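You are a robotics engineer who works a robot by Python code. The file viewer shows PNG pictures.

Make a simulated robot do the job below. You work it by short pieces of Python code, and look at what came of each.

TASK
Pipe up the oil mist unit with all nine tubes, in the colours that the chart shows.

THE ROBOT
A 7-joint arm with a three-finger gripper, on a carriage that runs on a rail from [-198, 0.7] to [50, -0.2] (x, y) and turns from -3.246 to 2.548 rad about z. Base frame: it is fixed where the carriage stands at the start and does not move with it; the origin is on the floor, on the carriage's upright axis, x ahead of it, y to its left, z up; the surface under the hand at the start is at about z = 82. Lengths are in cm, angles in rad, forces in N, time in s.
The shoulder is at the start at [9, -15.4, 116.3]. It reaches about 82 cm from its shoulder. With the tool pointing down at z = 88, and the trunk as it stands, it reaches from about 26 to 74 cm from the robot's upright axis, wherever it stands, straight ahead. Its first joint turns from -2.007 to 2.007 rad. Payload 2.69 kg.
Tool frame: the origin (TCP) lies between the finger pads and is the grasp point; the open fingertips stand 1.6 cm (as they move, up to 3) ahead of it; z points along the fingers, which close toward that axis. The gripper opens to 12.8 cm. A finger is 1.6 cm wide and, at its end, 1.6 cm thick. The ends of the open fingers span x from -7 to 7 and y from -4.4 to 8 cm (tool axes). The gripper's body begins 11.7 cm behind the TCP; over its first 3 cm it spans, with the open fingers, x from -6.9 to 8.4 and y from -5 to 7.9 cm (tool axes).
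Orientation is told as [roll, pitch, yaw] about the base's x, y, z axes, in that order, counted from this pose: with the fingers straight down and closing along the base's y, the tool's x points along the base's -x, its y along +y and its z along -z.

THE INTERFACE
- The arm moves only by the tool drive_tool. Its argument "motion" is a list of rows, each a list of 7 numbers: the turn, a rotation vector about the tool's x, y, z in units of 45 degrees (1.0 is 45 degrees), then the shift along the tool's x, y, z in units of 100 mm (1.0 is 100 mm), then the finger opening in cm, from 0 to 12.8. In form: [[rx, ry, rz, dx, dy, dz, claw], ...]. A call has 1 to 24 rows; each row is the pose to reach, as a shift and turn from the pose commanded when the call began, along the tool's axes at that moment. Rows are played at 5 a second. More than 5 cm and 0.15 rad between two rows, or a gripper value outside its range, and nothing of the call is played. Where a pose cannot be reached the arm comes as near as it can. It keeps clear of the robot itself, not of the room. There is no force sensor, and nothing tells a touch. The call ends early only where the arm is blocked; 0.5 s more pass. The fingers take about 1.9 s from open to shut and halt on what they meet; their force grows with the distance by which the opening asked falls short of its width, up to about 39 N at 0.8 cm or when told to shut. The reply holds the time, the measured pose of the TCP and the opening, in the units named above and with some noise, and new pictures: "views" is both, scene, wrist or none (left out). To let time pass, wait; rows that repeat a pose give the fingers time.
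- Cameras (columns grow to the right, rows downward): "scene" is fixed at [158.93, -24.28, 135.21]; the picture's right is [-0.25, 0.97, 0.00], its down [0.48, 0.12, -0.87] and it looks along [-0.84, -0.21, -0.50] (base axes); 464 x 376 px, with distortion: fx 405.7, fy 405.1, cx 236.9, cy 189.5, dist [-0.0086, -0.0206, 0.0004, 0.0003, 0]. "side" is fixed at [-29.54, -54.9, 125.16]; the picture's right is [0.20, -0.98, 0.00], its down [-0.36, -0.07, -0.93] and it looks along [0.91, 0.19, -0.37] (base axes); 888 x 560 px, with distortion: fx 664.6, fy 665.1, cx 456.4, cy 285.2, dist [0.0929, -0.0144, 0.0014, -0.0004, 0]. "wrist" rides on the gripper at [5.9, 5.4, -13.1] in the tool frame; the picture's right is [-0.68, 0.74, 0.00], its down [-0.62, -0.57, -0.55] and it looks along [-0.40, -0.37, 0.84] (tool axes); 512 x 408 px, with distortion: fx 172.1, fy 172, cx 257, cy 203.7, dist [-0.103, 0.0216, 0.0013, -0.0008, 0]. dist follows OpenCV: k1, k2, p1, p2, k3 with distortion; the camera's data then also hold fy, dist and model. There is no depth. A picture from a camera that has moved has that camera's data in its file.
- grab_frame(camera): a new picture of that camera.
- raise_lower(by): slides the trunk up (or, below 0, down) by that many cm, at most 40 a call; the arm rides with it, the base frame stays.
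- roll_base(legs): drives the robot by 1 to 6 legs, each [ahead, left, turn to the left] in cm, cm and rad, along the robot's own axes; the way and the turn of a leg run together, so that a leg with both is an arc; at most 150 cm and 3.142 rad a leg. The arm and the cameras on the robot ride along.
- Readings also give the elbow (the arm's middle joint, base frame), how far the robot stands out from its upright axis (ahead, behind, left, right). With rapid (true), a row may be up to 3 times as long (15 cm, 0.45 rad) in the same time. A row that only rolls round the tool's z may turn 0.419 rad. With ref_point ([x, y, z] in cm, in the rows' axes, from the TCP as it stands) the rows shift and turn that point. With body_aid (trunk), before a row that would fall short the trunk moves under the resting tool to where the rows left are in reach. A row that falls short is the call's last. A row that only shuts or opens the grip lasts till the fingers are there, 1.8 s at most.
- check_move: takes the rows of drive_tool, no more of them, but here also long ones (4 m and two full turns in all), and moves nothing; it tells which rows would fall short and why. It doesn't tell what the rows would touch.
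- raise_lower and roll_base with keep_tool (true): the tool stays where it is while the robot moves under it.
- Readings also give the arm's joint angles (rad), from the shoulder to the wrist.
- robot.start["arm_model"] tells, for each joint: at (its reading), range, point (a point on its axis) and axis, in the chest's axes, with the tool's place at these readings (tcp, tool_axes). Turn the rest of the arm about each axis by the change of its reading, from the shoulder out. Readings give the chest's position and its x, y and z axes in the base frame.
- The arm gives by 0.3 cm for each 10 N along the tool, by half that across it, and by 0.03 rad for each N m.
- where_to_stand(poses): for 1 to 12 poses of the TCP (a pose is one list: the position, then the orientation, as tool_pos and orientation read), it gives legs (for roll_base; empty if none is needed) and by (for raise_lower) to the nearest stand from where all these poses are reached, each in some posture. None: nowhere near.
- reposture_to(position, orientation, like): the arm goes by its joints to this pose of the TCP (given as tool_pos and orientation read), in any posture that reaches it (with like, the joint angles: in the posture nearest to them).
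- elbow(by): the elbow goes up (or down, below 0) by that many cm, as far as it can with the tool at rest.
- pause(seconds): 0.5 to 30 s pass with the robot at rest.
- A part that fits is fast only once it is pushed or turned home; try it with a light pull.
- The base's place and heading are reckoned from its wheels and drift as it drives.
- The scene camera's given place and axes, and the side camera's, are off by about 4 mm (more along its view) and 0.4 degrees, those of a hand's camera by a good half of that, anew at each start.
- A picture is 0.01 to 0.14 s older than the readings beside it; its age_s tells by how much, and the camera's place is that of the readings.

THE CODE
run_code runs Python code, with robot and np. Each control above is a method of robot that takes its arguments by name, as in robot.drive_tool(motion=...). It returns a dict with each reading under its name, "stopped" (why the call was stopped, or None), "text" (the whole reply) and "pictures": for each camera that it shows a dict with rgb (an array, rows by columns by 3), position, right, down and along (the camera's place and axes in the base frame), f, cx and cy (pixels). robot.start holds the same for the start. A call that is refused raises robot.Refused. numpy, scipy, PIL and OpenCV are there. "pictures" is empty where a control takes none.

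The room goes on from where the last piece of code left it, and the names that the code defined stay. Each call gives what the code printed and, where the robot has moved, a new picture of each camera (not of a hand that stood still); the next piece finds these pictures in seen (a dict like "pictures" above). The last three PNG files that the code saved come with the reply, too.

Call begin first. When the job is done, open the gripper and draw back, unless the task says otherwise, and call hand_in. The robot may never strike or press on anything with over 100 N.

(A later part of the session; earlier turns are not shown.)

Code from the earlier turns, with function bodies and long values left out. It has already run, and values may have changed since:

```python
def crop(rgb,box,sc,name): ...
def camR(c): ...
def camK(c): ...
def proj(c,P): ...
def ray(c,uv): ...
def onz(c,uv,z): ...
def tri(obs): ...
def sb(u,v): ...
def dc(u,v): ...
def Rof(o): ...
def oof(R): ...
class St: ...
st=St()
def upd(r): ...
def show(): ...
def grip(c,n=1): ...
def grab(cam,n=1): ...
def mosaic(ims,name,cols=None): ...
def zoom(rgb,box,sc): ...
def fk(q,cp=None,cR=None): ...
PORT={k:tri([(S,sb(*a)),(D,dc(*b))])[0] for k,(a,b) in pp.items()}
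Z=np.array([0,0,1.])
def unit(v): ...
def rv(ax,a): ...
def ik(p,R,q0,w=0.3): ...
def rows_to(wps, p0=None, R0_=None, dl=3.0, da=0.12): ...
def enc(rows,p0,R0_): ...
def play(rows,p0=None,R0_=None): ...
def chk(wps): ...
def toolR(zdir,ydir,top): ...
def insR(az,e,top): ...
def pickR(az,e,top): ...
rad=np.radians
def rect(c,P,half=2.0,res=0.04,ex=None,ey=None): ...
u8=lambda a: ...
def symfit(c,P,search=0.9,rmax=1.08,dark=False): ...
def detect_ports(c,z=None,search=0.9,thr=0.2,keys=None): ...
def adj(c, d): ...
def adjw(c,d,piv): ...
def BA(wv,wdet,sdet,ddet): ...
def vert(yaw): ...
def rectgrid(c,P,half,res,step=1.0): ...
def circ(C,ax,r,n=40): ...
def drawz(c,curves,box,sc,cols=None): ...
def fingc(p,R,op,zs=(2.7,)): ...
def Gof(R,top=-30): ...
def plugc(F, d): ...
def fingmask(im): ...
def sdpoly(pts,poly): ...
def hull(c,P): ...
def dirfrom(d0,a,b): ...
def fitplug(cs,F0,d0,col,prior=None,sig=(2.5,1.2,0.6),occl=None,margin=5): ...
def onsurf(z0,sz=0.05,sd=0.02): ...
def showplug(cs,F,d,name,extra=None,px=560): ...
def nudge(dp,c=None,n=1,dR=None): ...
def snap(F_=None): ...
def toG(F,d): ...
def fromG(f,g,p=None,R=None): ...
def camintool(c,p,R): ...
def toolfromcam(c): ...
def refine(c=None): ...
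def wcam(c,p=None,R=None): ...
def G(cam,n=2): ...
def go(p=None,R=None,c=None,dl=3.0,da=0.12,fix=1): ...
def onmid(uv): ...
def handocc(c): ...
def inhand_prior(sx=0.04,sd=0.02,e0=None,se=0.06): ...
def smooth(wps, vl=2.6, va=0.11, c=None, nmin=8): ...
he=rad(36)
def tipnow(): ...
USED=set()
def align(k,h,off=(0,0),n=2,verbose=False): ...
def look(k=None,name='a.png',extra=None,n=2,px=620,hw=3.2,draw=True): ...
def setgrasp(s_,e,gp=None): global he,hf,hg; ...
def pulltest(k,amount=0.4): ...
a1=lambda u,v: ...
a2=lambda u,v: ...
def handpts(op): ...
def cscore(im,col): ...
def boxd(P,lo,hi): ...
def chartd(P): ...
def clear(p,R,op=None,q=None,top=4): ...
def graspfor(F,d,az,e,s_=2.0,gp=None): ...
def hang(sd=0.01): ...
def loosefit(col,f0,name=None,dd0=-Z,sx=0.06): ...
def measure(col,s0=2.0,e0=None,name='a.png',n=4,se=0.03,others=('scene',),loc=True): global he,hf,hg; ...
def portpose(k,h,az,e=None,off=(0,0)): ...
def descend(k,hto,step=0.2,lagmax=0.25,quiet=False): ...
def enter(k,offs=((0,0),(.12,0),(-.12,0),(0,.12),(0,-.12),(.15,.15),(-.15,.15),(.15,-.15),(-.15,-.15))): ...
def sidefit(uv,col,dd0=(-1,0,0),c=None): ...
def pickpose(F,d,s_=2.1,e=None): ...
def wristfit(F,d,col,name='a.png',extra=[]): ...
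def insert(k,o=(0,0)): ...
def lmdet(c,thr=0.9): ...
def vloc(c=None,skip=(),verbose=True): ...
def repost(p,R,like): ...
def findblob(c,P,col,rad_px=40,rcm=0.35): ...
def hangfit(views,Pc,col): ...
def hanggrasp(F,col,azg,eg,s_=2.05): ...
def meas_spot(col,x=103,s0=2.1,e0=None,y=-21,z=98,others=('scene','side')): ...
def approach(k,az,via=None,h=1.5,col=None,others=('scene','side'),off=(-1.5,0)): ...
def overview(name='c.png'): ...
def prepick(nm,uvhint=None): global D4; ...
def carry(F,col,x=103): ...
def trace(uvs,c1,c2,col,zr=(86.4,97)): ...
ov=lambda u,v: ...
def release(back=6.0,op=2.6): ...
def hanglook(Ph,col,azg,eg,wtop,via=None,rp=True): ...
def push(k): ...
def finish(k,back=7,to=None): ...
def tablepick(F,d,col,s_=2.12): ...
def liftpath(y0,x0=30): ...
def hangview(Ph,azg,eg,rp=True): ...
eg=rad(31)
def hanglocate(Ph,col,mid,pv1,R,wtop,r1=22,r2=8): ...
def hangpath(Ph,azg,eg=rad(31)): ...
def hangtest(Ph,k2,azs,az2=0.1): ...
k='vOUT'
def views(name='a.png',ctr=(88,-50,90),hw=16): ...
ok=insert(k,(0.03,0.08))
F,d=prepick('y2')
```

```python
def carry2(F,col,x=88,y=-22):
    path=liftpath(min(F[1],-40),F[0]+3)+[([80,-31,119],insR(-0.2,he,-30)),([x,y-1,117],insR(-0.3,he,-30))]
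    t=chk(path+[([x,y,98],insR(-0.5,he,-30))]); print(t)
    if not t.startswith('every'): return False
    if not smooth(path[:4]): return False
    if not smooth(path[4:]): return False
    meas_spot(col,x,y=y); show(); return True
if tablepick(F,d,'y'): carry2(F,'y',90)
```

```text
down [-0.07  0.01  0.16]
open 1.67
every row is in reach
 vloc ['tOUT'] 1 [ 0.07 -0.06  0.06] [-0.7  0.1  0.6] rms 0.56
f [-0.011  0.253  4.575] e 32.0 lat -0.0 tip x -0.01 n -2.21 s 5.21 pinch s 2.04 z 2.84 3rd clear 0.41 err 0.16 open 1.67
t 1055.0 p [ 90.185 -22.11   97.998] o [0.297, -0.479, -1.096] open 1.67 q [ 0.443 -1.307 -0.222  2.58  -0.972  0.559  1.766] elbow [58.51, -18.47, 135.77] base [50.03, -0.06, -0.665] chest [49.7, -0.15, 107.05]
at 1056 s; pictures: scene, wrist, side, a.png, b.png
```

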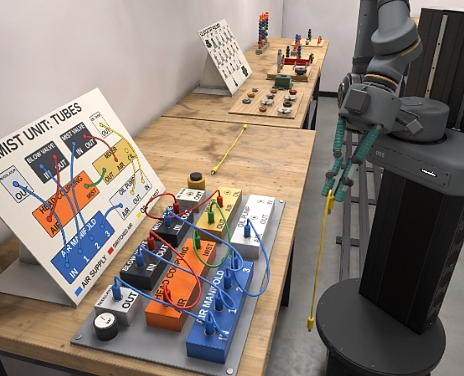

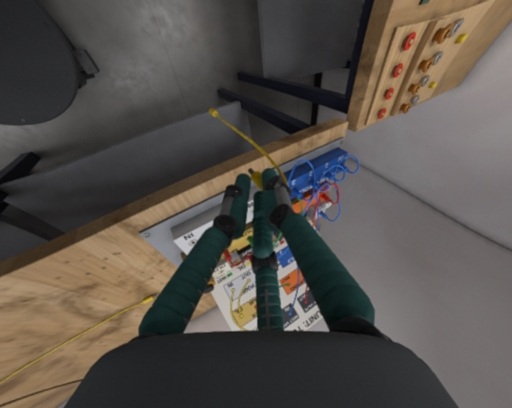

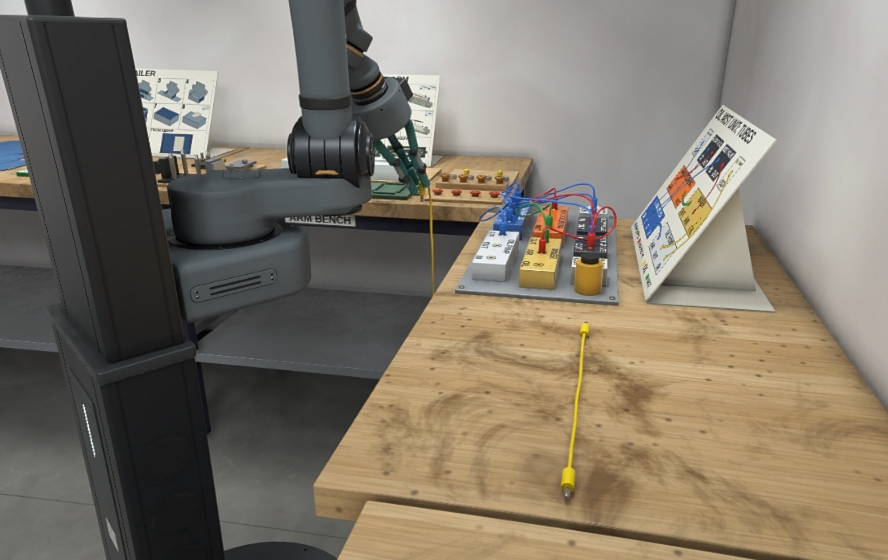

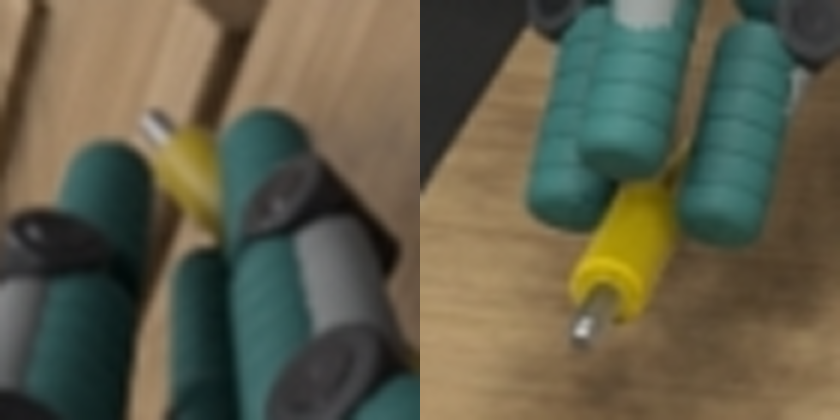

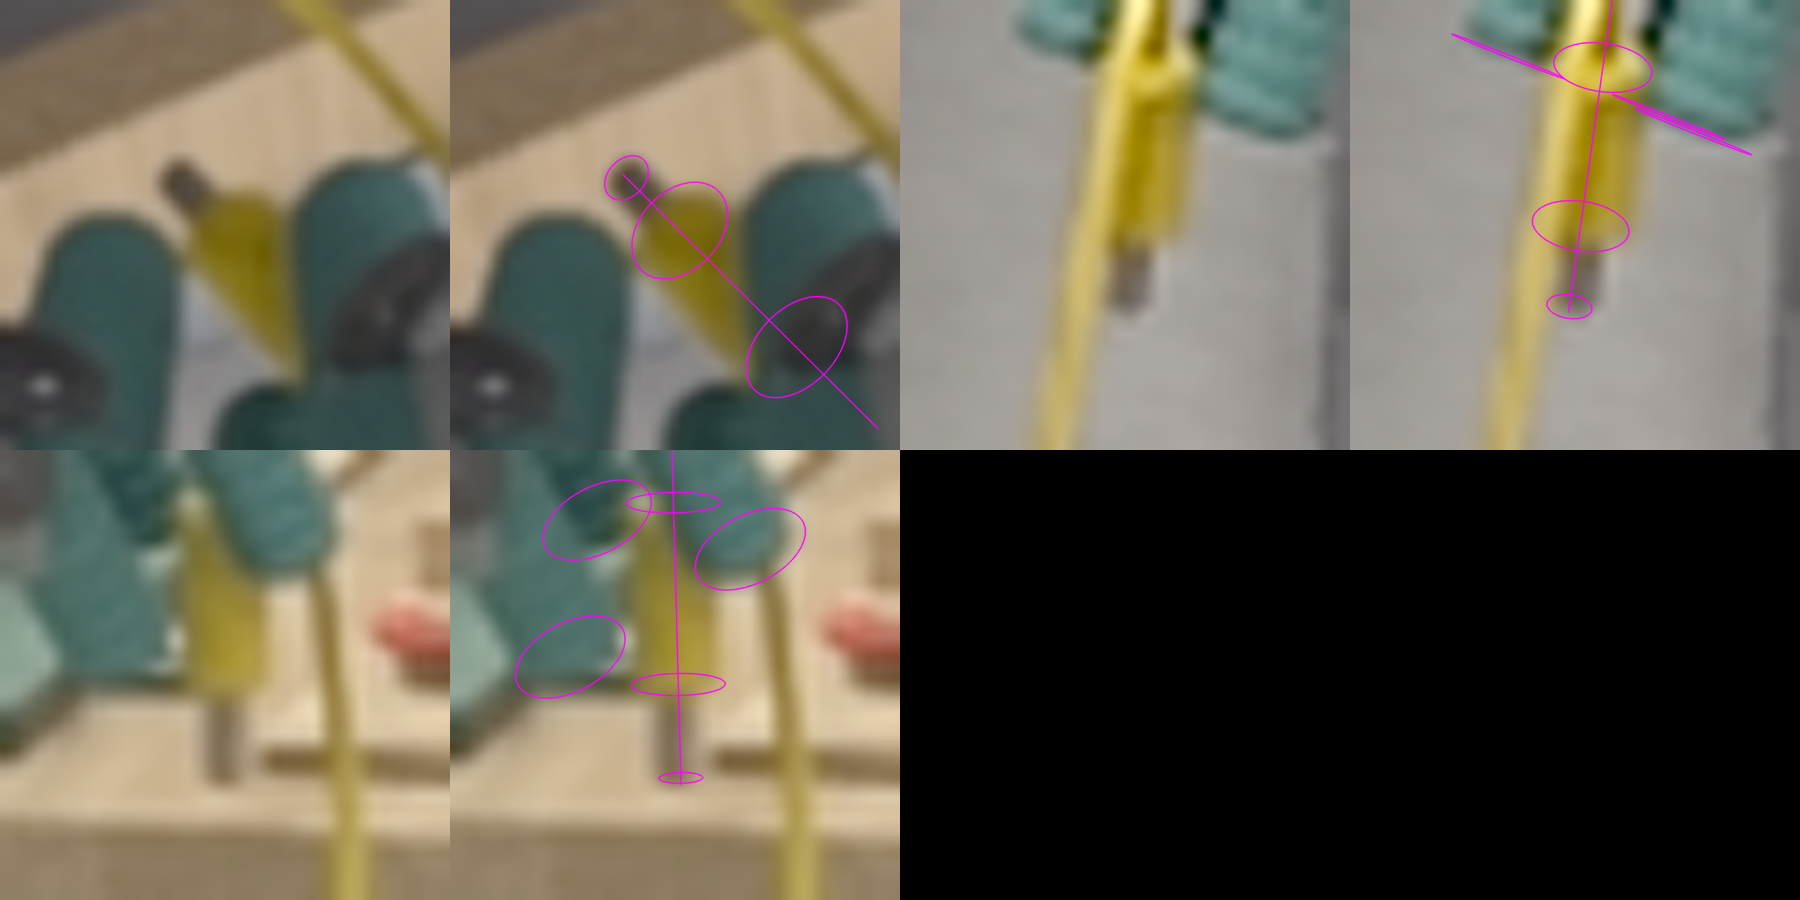

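```python
k='pOUT'
via=[([88,-27,97],insR(-0.1,he,-30)),([86.5,-34,96],insR(0.1,he,-30))]
t=chk(via+[portpose(k,3.5,0.1),portpose(k,-2.6,0.1)]); print(t)
if t.startswith('every'): approach(k,0.1,via=via,off=(0,0))
```

```text
every row is in reach
every row is in reach [(0.9, 'blocks', 'fing'), (5.1, 'bench', 'fing'), (5.8, 'xAIR', 'fing'), (6.2, 'pAIR', 'fing')]
t 1059.8 p [ 85.191 -38.747  93.263] o [0.306, -0.482, -0.507] open 1.75 q [ 1.445 -1.351  0.414  2.     0.777  0.607 -1.264] elbow [57.03, -27.6, 131.75] base [50.03, -0.06, -0.665] chest [49.69, -0.14, 107.05]
aligned [-0.1   0.    0.53]
at 1063 s; pictures: scene, wrist, side, a.png
```

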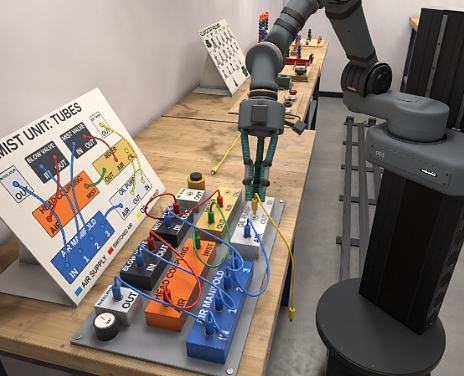

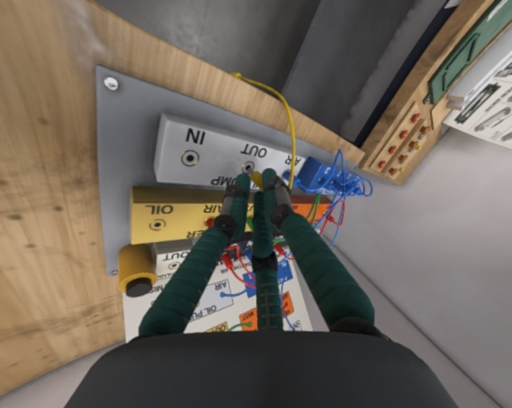

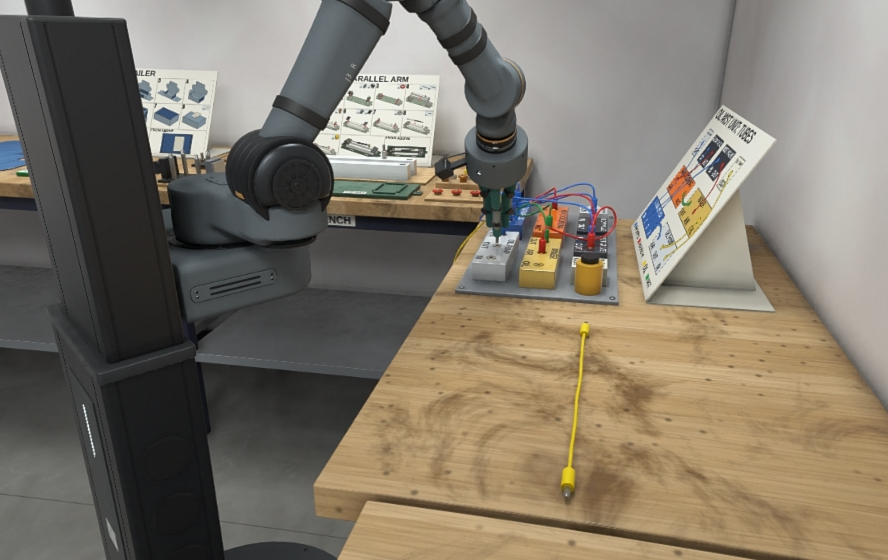

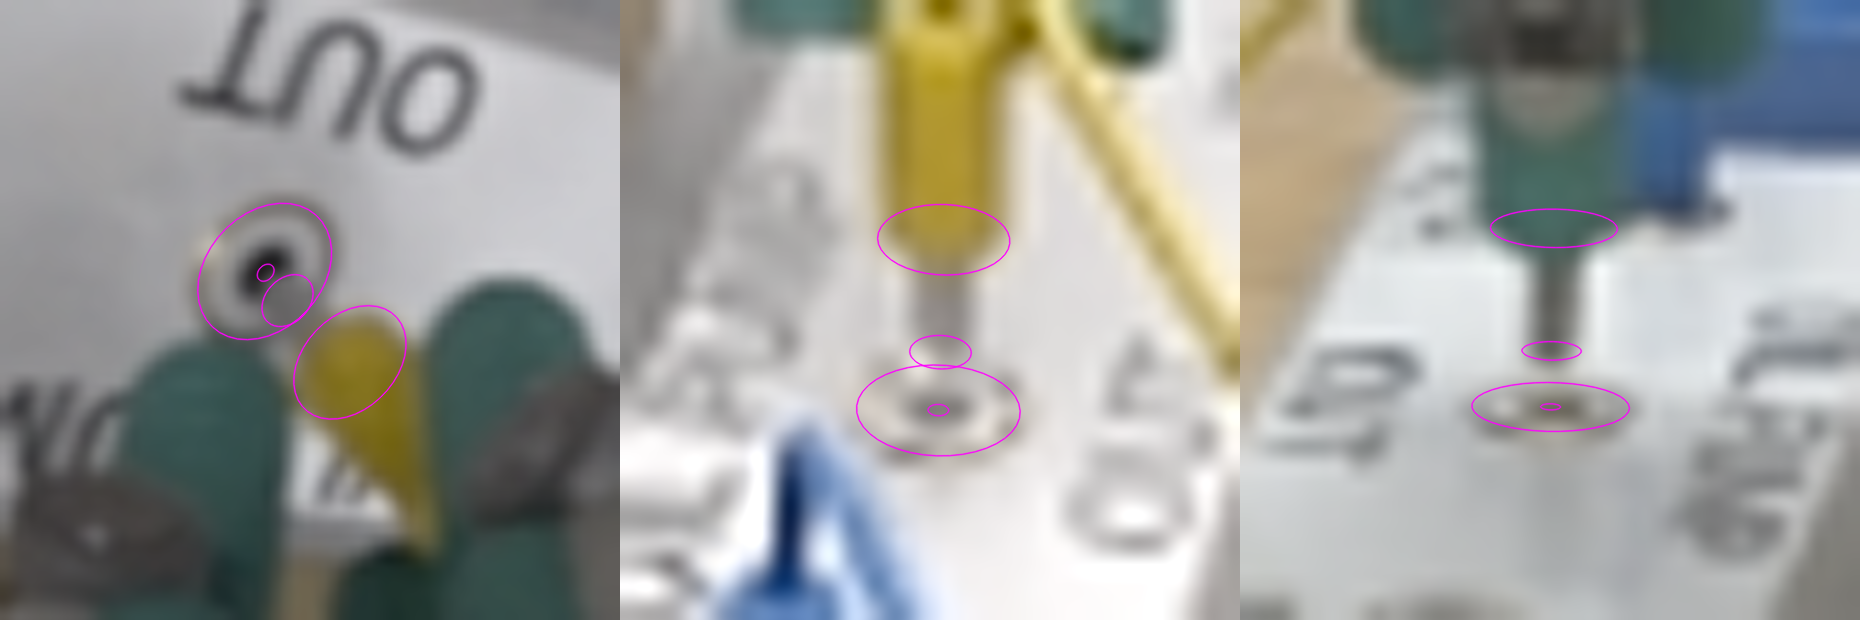

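```python
ok=insert(k,(0.03,0.0)); print(ok,st.depth,st.lag)
if ok and st.depth<-1.28: sc,wtop=finish(k,to=[82,-38,104]); show()
```

```text
aligned [0.06 0.02 0.33]
tip/lag 0.11/-0.04 -0.09/-0.06 -0.23/-0.03 -0.35/0.02 -0.44/0.10 -0.58/0.15 -0.58/0.17 xy [ 0.08 -0.02] open 1.7
tip/lag -0.82/0.13 -0.89/0.26 -0.96/0.39 -1.05/0.50 -1.34/0.41 -1.48/0.47 -1.47/0.68 -1.48/0.87 -1.48/1.07 xy [ 0.14 -0.01] open 1.7
True -1.475736239045574 1.0742637609544263
pull: pushed -1.48 eased -1.49 pulled -1.48 (cmd -1.08)
t 1082.7 p [ 82.078 -38.02  104.022] o [0.244, -0.388, -0.979] open 2.6 q [ 1.148 -1.199 -0.052  2.058 -0.059  0.81   0.009] elbow [52.22, -20.32, 135.89] base [50.03, -0.06, -0.665] chest [49.79, -0.04, 107.0]
at 1083 s; pictures: scene, wrist, side, a.png, b.png, c.png
```

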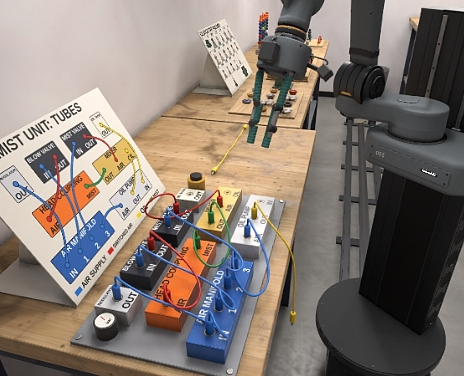

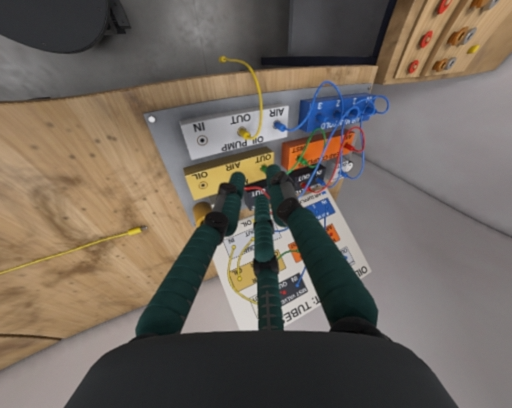

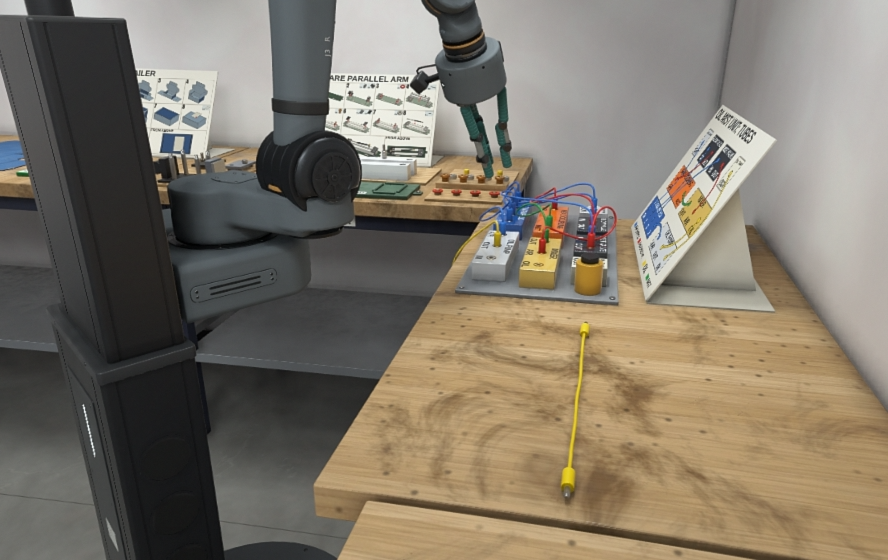

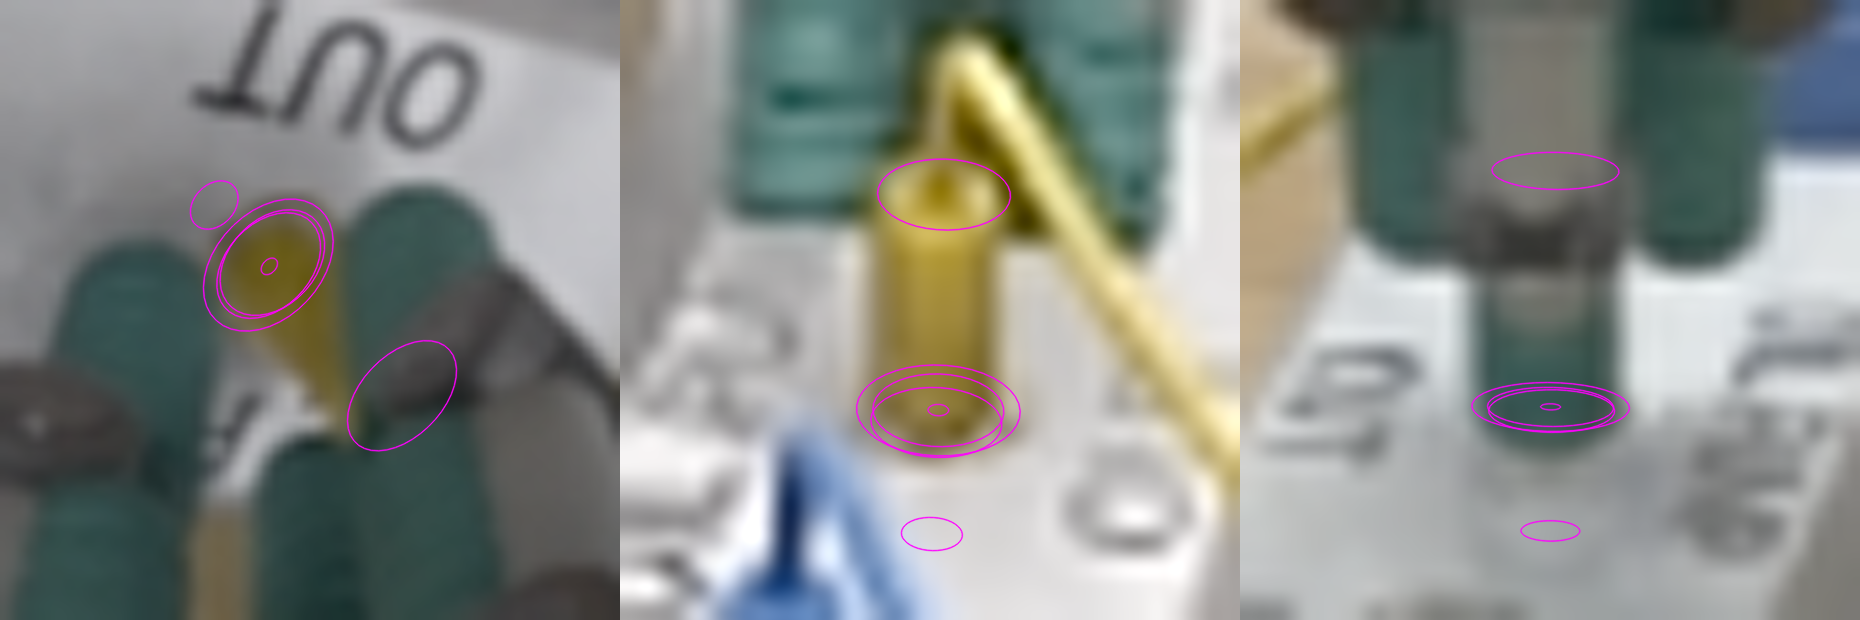

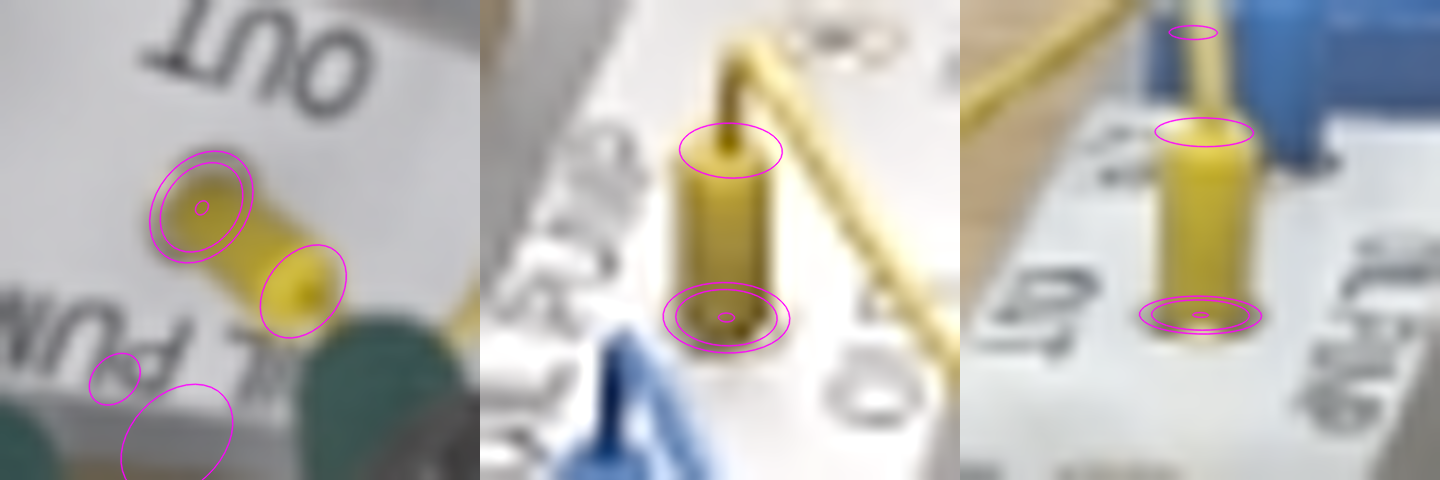

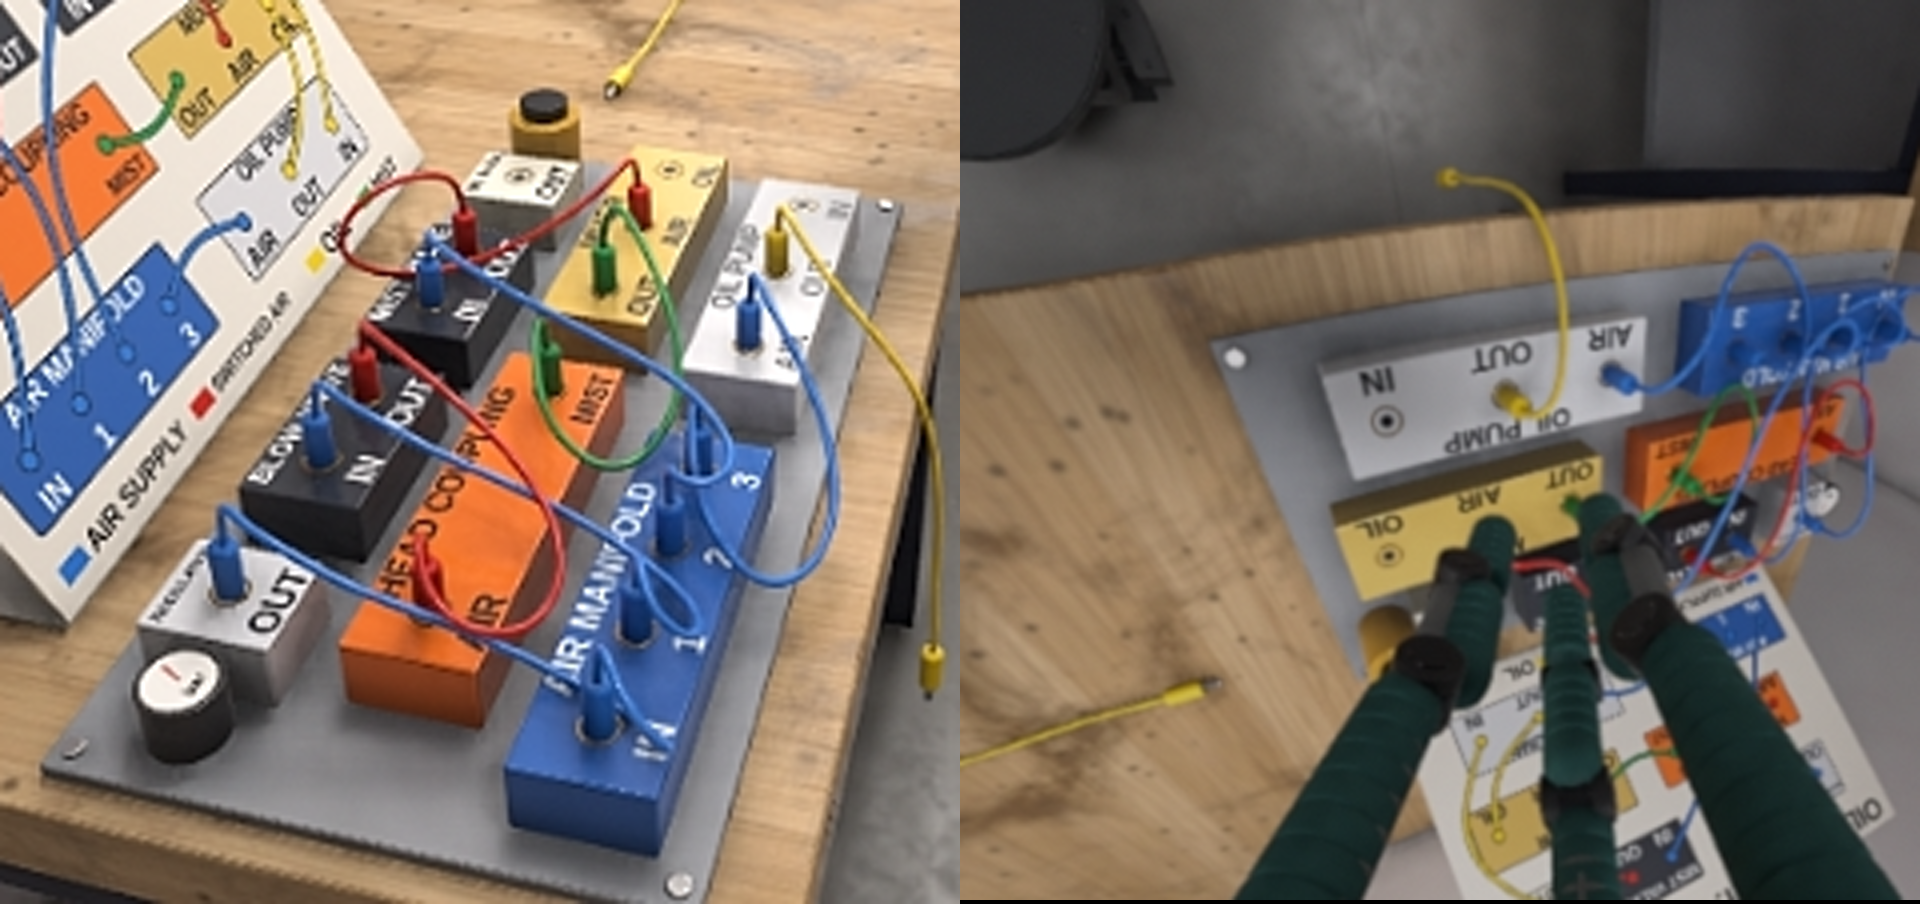

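```python
Ph,res=tri([(sc,(293,316)),(wtop,(223,59.5))]); print(Ph,res)
Rr=insR(-0.7,rad(24),-30); smooth([([92,-22,108],Rr)]); show()
setgrasp(2.05,eg,np.array([0,-.83,2.42]))
hangtest(Ph,'xOIL',(-1.4,-1.6,-1.8,-2.0))
```

```text
[ 92.199 -28.017  63.918] [array([-0.7, -0.1]), array([-0.1, -0.8])]
t 1085.9 p [ 91.916 -22.076 107.906] o [0.219, -0.362, -1.256] open 2.6 q [ 0.497 -1.326 -0.145  1.969 -0.709  1.25   1.171] elbow [60.0, -18.41, 135.83] base [50.03, -0.06, -0.665] chest [49.77, -0.04, 107.0]
-1.4 [ 87.5 -18.7  64.4] every row is in reach [(4.1, 'bench', 'body'), (4.3, 'frame', 'fing')]
-1.6 [ 89.5 -17.9  64.4] every row is in reach [(4.3, 'bench', 'body'), (4.7, 'frame', 'fing')]
-1.8 [ 91.5 -17.6  64.4] every row is in reach [(4.0, 'bench', 'body'), (4.2, 'frame', 'fing')]
-2.0 [ 93.6 -17.7  64.4] every row is in reach [(3.6, 'bench', 'body'), (3.7, 'frame', 'fing')]
at 1086 s; pictures: scene, wrist, side
```

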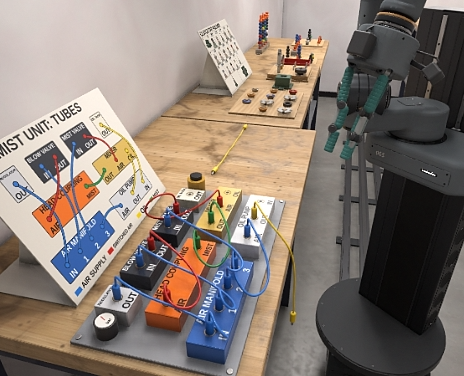

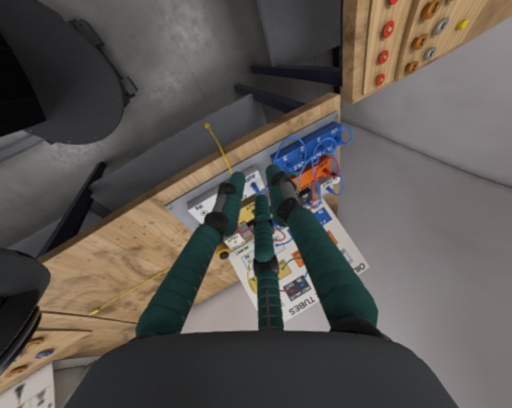

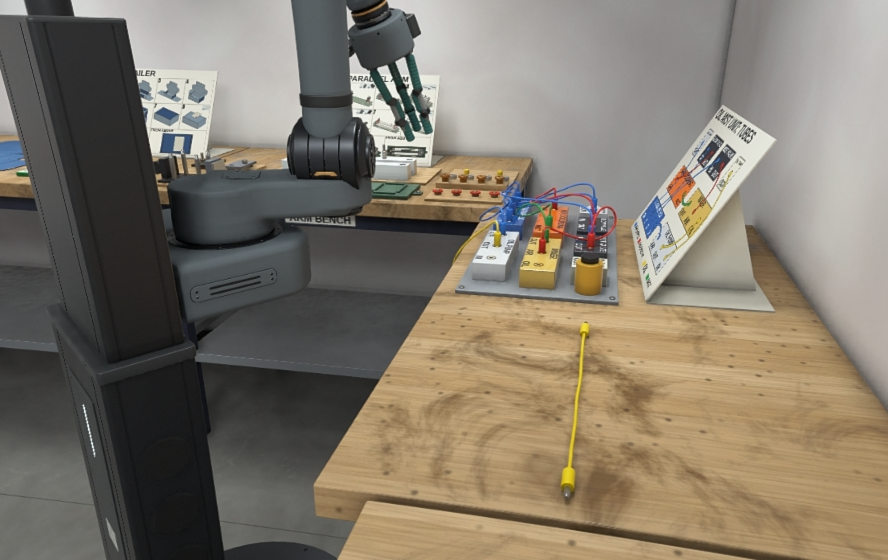

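```python
azg=-1.55; mid,pv1,pg_,Rg_=hangpath(Ph,azg)
smooth([(mid+[2,0,10],Rg_)]); show(); t=chk([(mid,Rg_),(pv1,Rg_),(pg_,Rg_)]); print(t)
if t.startswith('every'): F=hanglocate(Ph,'y',mid,pv1,Rg_,wtop)
```

```text
t 1089.0 p [ 89.993 -14.981 100.095] o [0.29, -0.465, -2.147] open 2.6 q [ 0.169 -1.377  0.159  2.033 -0.925  1.522  2.393] elbow [71.91, -11.4, 135.02] base [50.03, -0.06, -0.665] chest [49.76, -0.04, 107.0]
every row is in reach
t 1093.8 p [ 89.069 -18.011  64.343] o [0.295, -0.464, -2.145] open 3.37 q [ 0.967 -2.061  1.295  1.552 -1.037  0.824  3.028] elbow [79.37, -7.95, 109.5] base [50.03, -0.06, -0.665] chest [49.75, -0.17, 105.18]
[[330.752 171.28 ]] [328.339 171.542] 0.7297595326203529 [221.697  58.939] 0.5965909213552925 [ 91.994 -28.039  63.632] [array([-0.1,  0.1]), array([0.1, 0. ])]
hang fit [ 92.038 -27.944  62.336] 0.11
at 1095 s; pictures: scene, wrist, side, a.png
```

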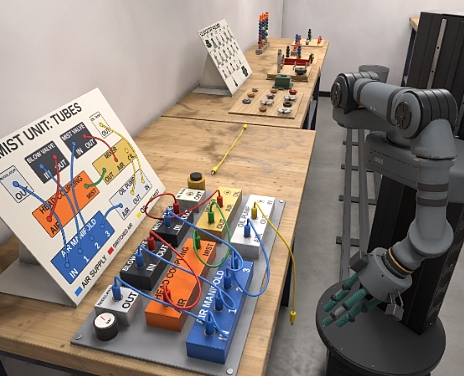

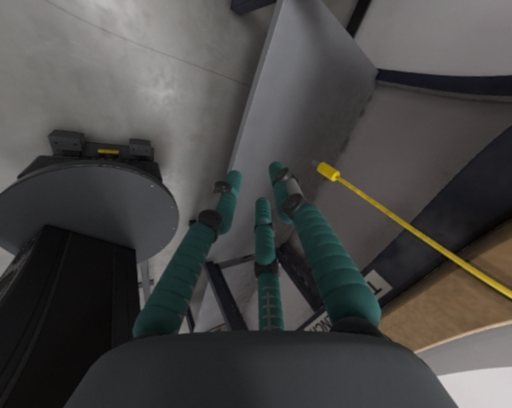

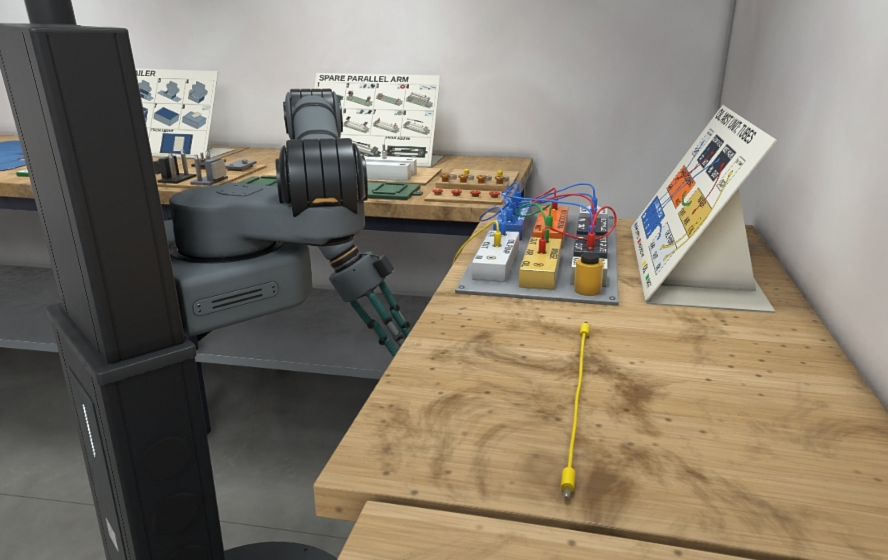

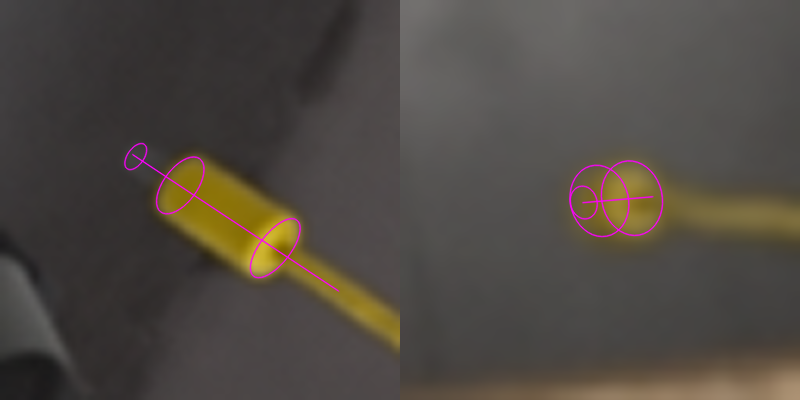

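```python
ok=hanggrasp(F,'y',azg,eg); print(ok); show()
if ok:
    import shutil; shutil.copy('b.png','a.png')
    path=[([92,-22,80],st.R.copy()),([91,-22,96],insR(-1.15,he,-30))]
    t=chk(path+[([90,-23,98],insR(-0.5,he,-30))]); print(t)
    if t.startswith('every') and smooth(path): meas_spot('y',90,e0=eg,y=-23,z=98); show()
```

```text
every row is in reach [(4.4, 'bench', 'body'), (4.9, 'frame', 'fing'), (9.8, 'blocks', 'body'), (13.5, 'pAIR', 'body')]
open [-0.003 -0.103  0.112] 0.09
loose [-0.045  0.4    4.177] [-0.025  0.497  0.867] 0.12
loose [-0.042  0.259  4.151] [-0.024  0.492  0.87 ] 0.14
open 1.71
True
t 1107.9 p [ 92.05 -26.03  66.05] o [0.29, -0.458, -2.142] open 1.71 q [ 1.051 -1.909  1.197  1.553 -1.107  0.819  2.836] elbow [80.09, -14.04, 110.41] base [50.03, -0.06, -0.665] chest [49.8, -0.13, 103.26]
every row is in reach
 vloc ['pIN'] 1 [ 0.01 -0.03  0.02] [-0.2  0.1  0.2] rms 0.63
f [0.059 0.299 4.308] e 27.3 lat 1.3 tip x 0.09 n -2.04 s 5.04 pinch s 2.46 z 2.12 3rd clear 0.41 err 0.17 open 1.71
t 1115.7 p [ 90.058 -22.984  98.061] o [0.29, -0.466, -1.091] open 1.71 q [ 1.054 -1.857  0.017  2.133 -0.752  0.717  1.379] elbow [56.0, -18.7, 131.69] base [50.03, -0.06, -0.665] chest [49.8, -0.13, 103.26]
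at 1116 s; pictures: scene, wrist, side, a.png, b.png
```

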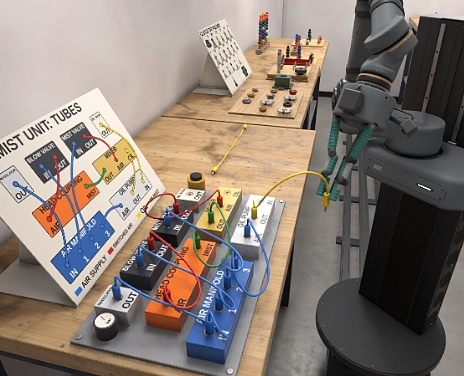

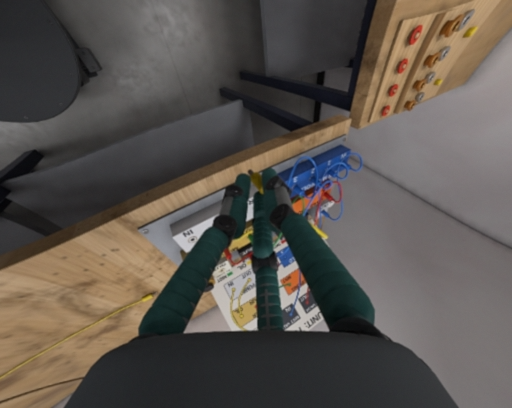

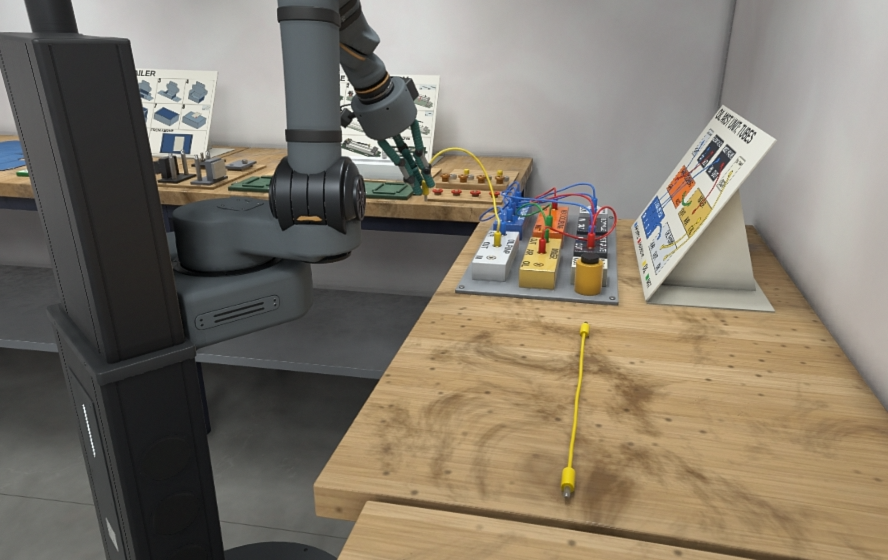

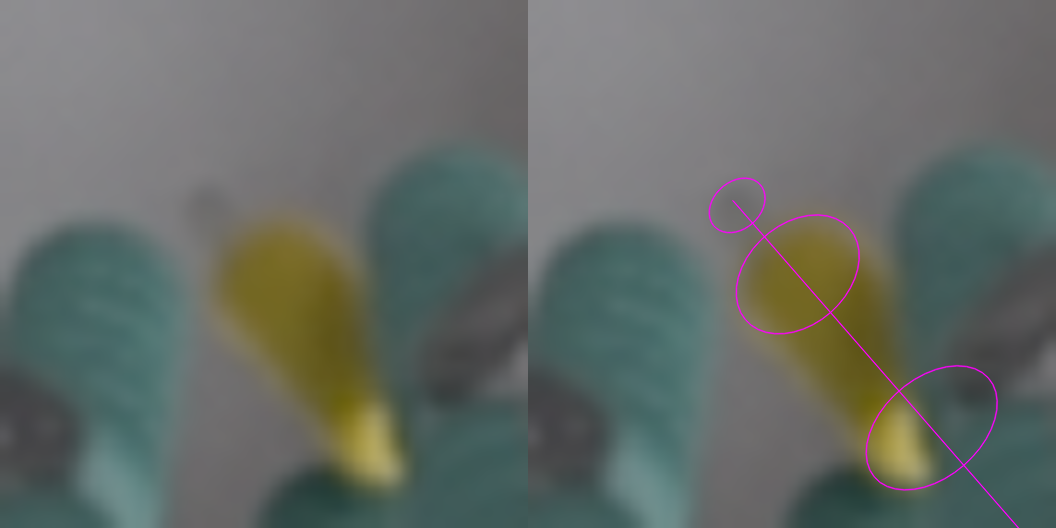

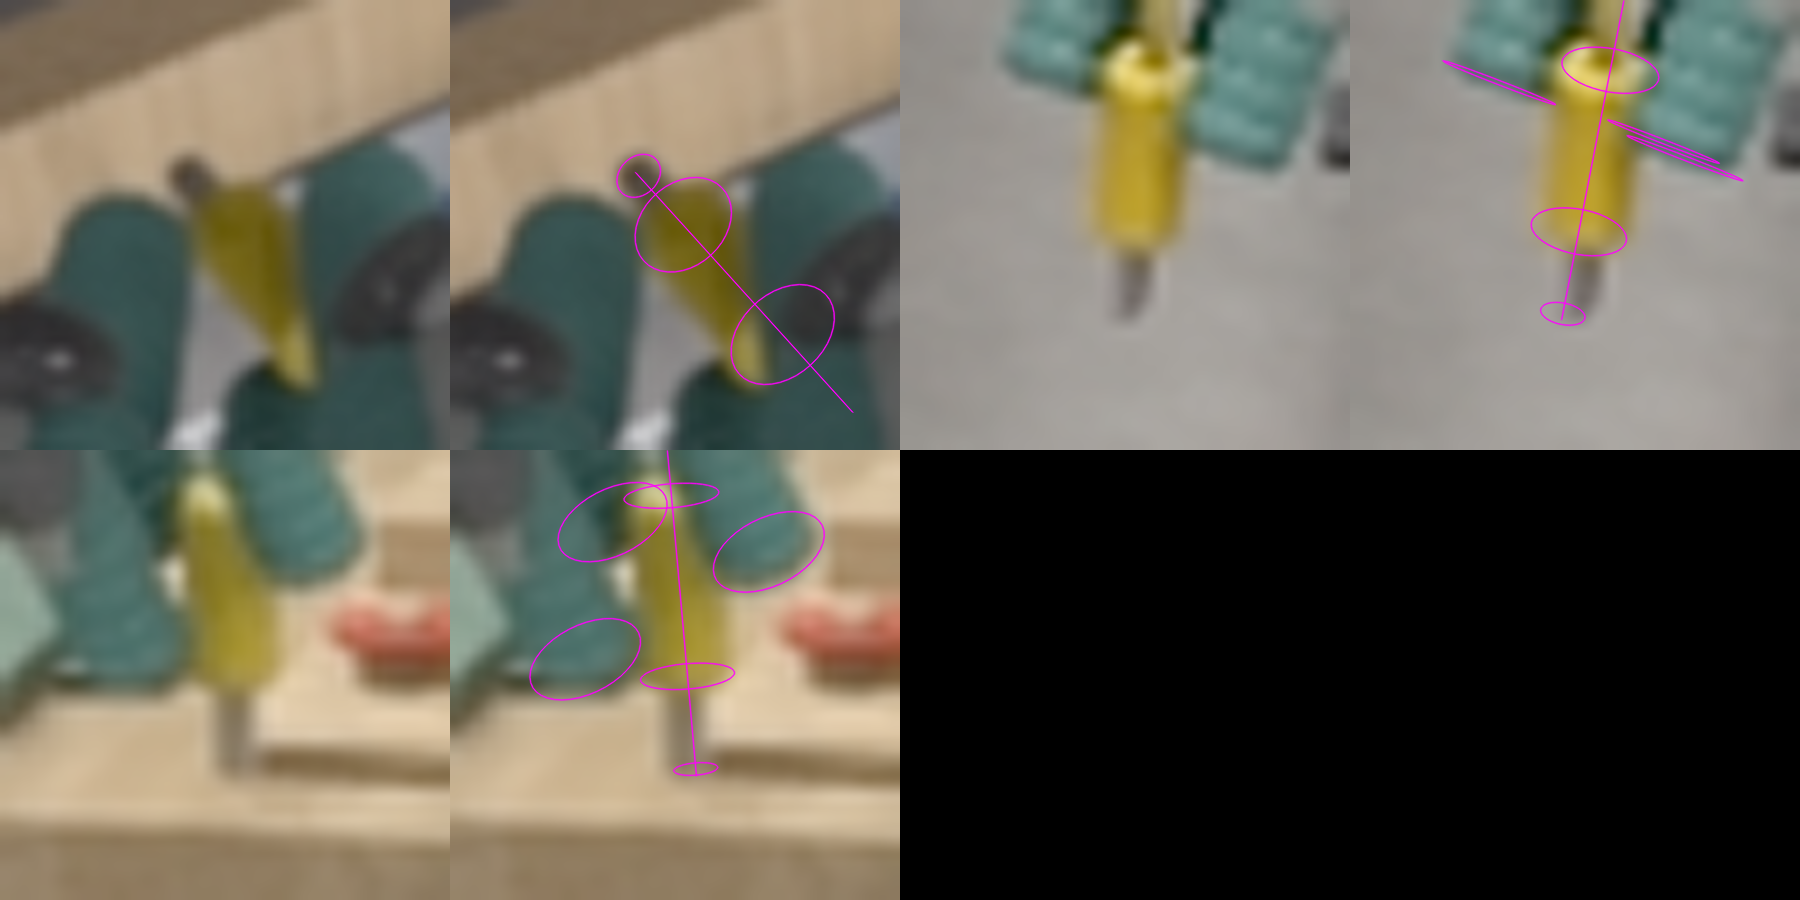

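```python
measure('y',2.15,rad(30),others=('scene','side'),name='b.png',se=0.008,loc=False)
upd(robot.raise_lower(by=3.5,keep_tool=True)); refine()
k='xOIL'
via=[([81,-27,100],insR(-0.4,he,-30)),([73,-36,100],insR(0.0,he,-30)),([72,-44,98],insR(0.2,he,-30))]
t=chk(via+[portpose(k,3.5,0.2),portpose(k,-2.6,0.2)]); print(t)
if t.startswith('every'): approach(k,0.2,via=via,off=(-1,0))
```

```text
f [0.072 0.325 4.292] e 29.8 lat 1.3 tip x 0.10 n -1.87 s 5.08 pinch s 2.33 z 2.27 3rd clear 0.30 err 0.17 open 1.71
every row is in reach
every row is in reach [(0.8, 'blocks', 'fing'), (3.9, 'tank', 'fing'), (5.0, 'bench', 'fing'), (5.3, 'xAIR', 'fing')]
t 1124.1 p [ 76.449 -47.23   92.959] o [0.289, -0.439, -0.395] open 1.71 q [ 1.508 -1.082  0.534  1.735  0.424  0.998 -1.489] elbow [53.48, -32.54, 129.5] base [50.03, -0.06, -0.665] chest [49.66, -0.16, 106.6]
aligned [ 0.02 -0.02  0.53]
at 1125 s; pictures: scene, wrist, side, b.png, a.png
```

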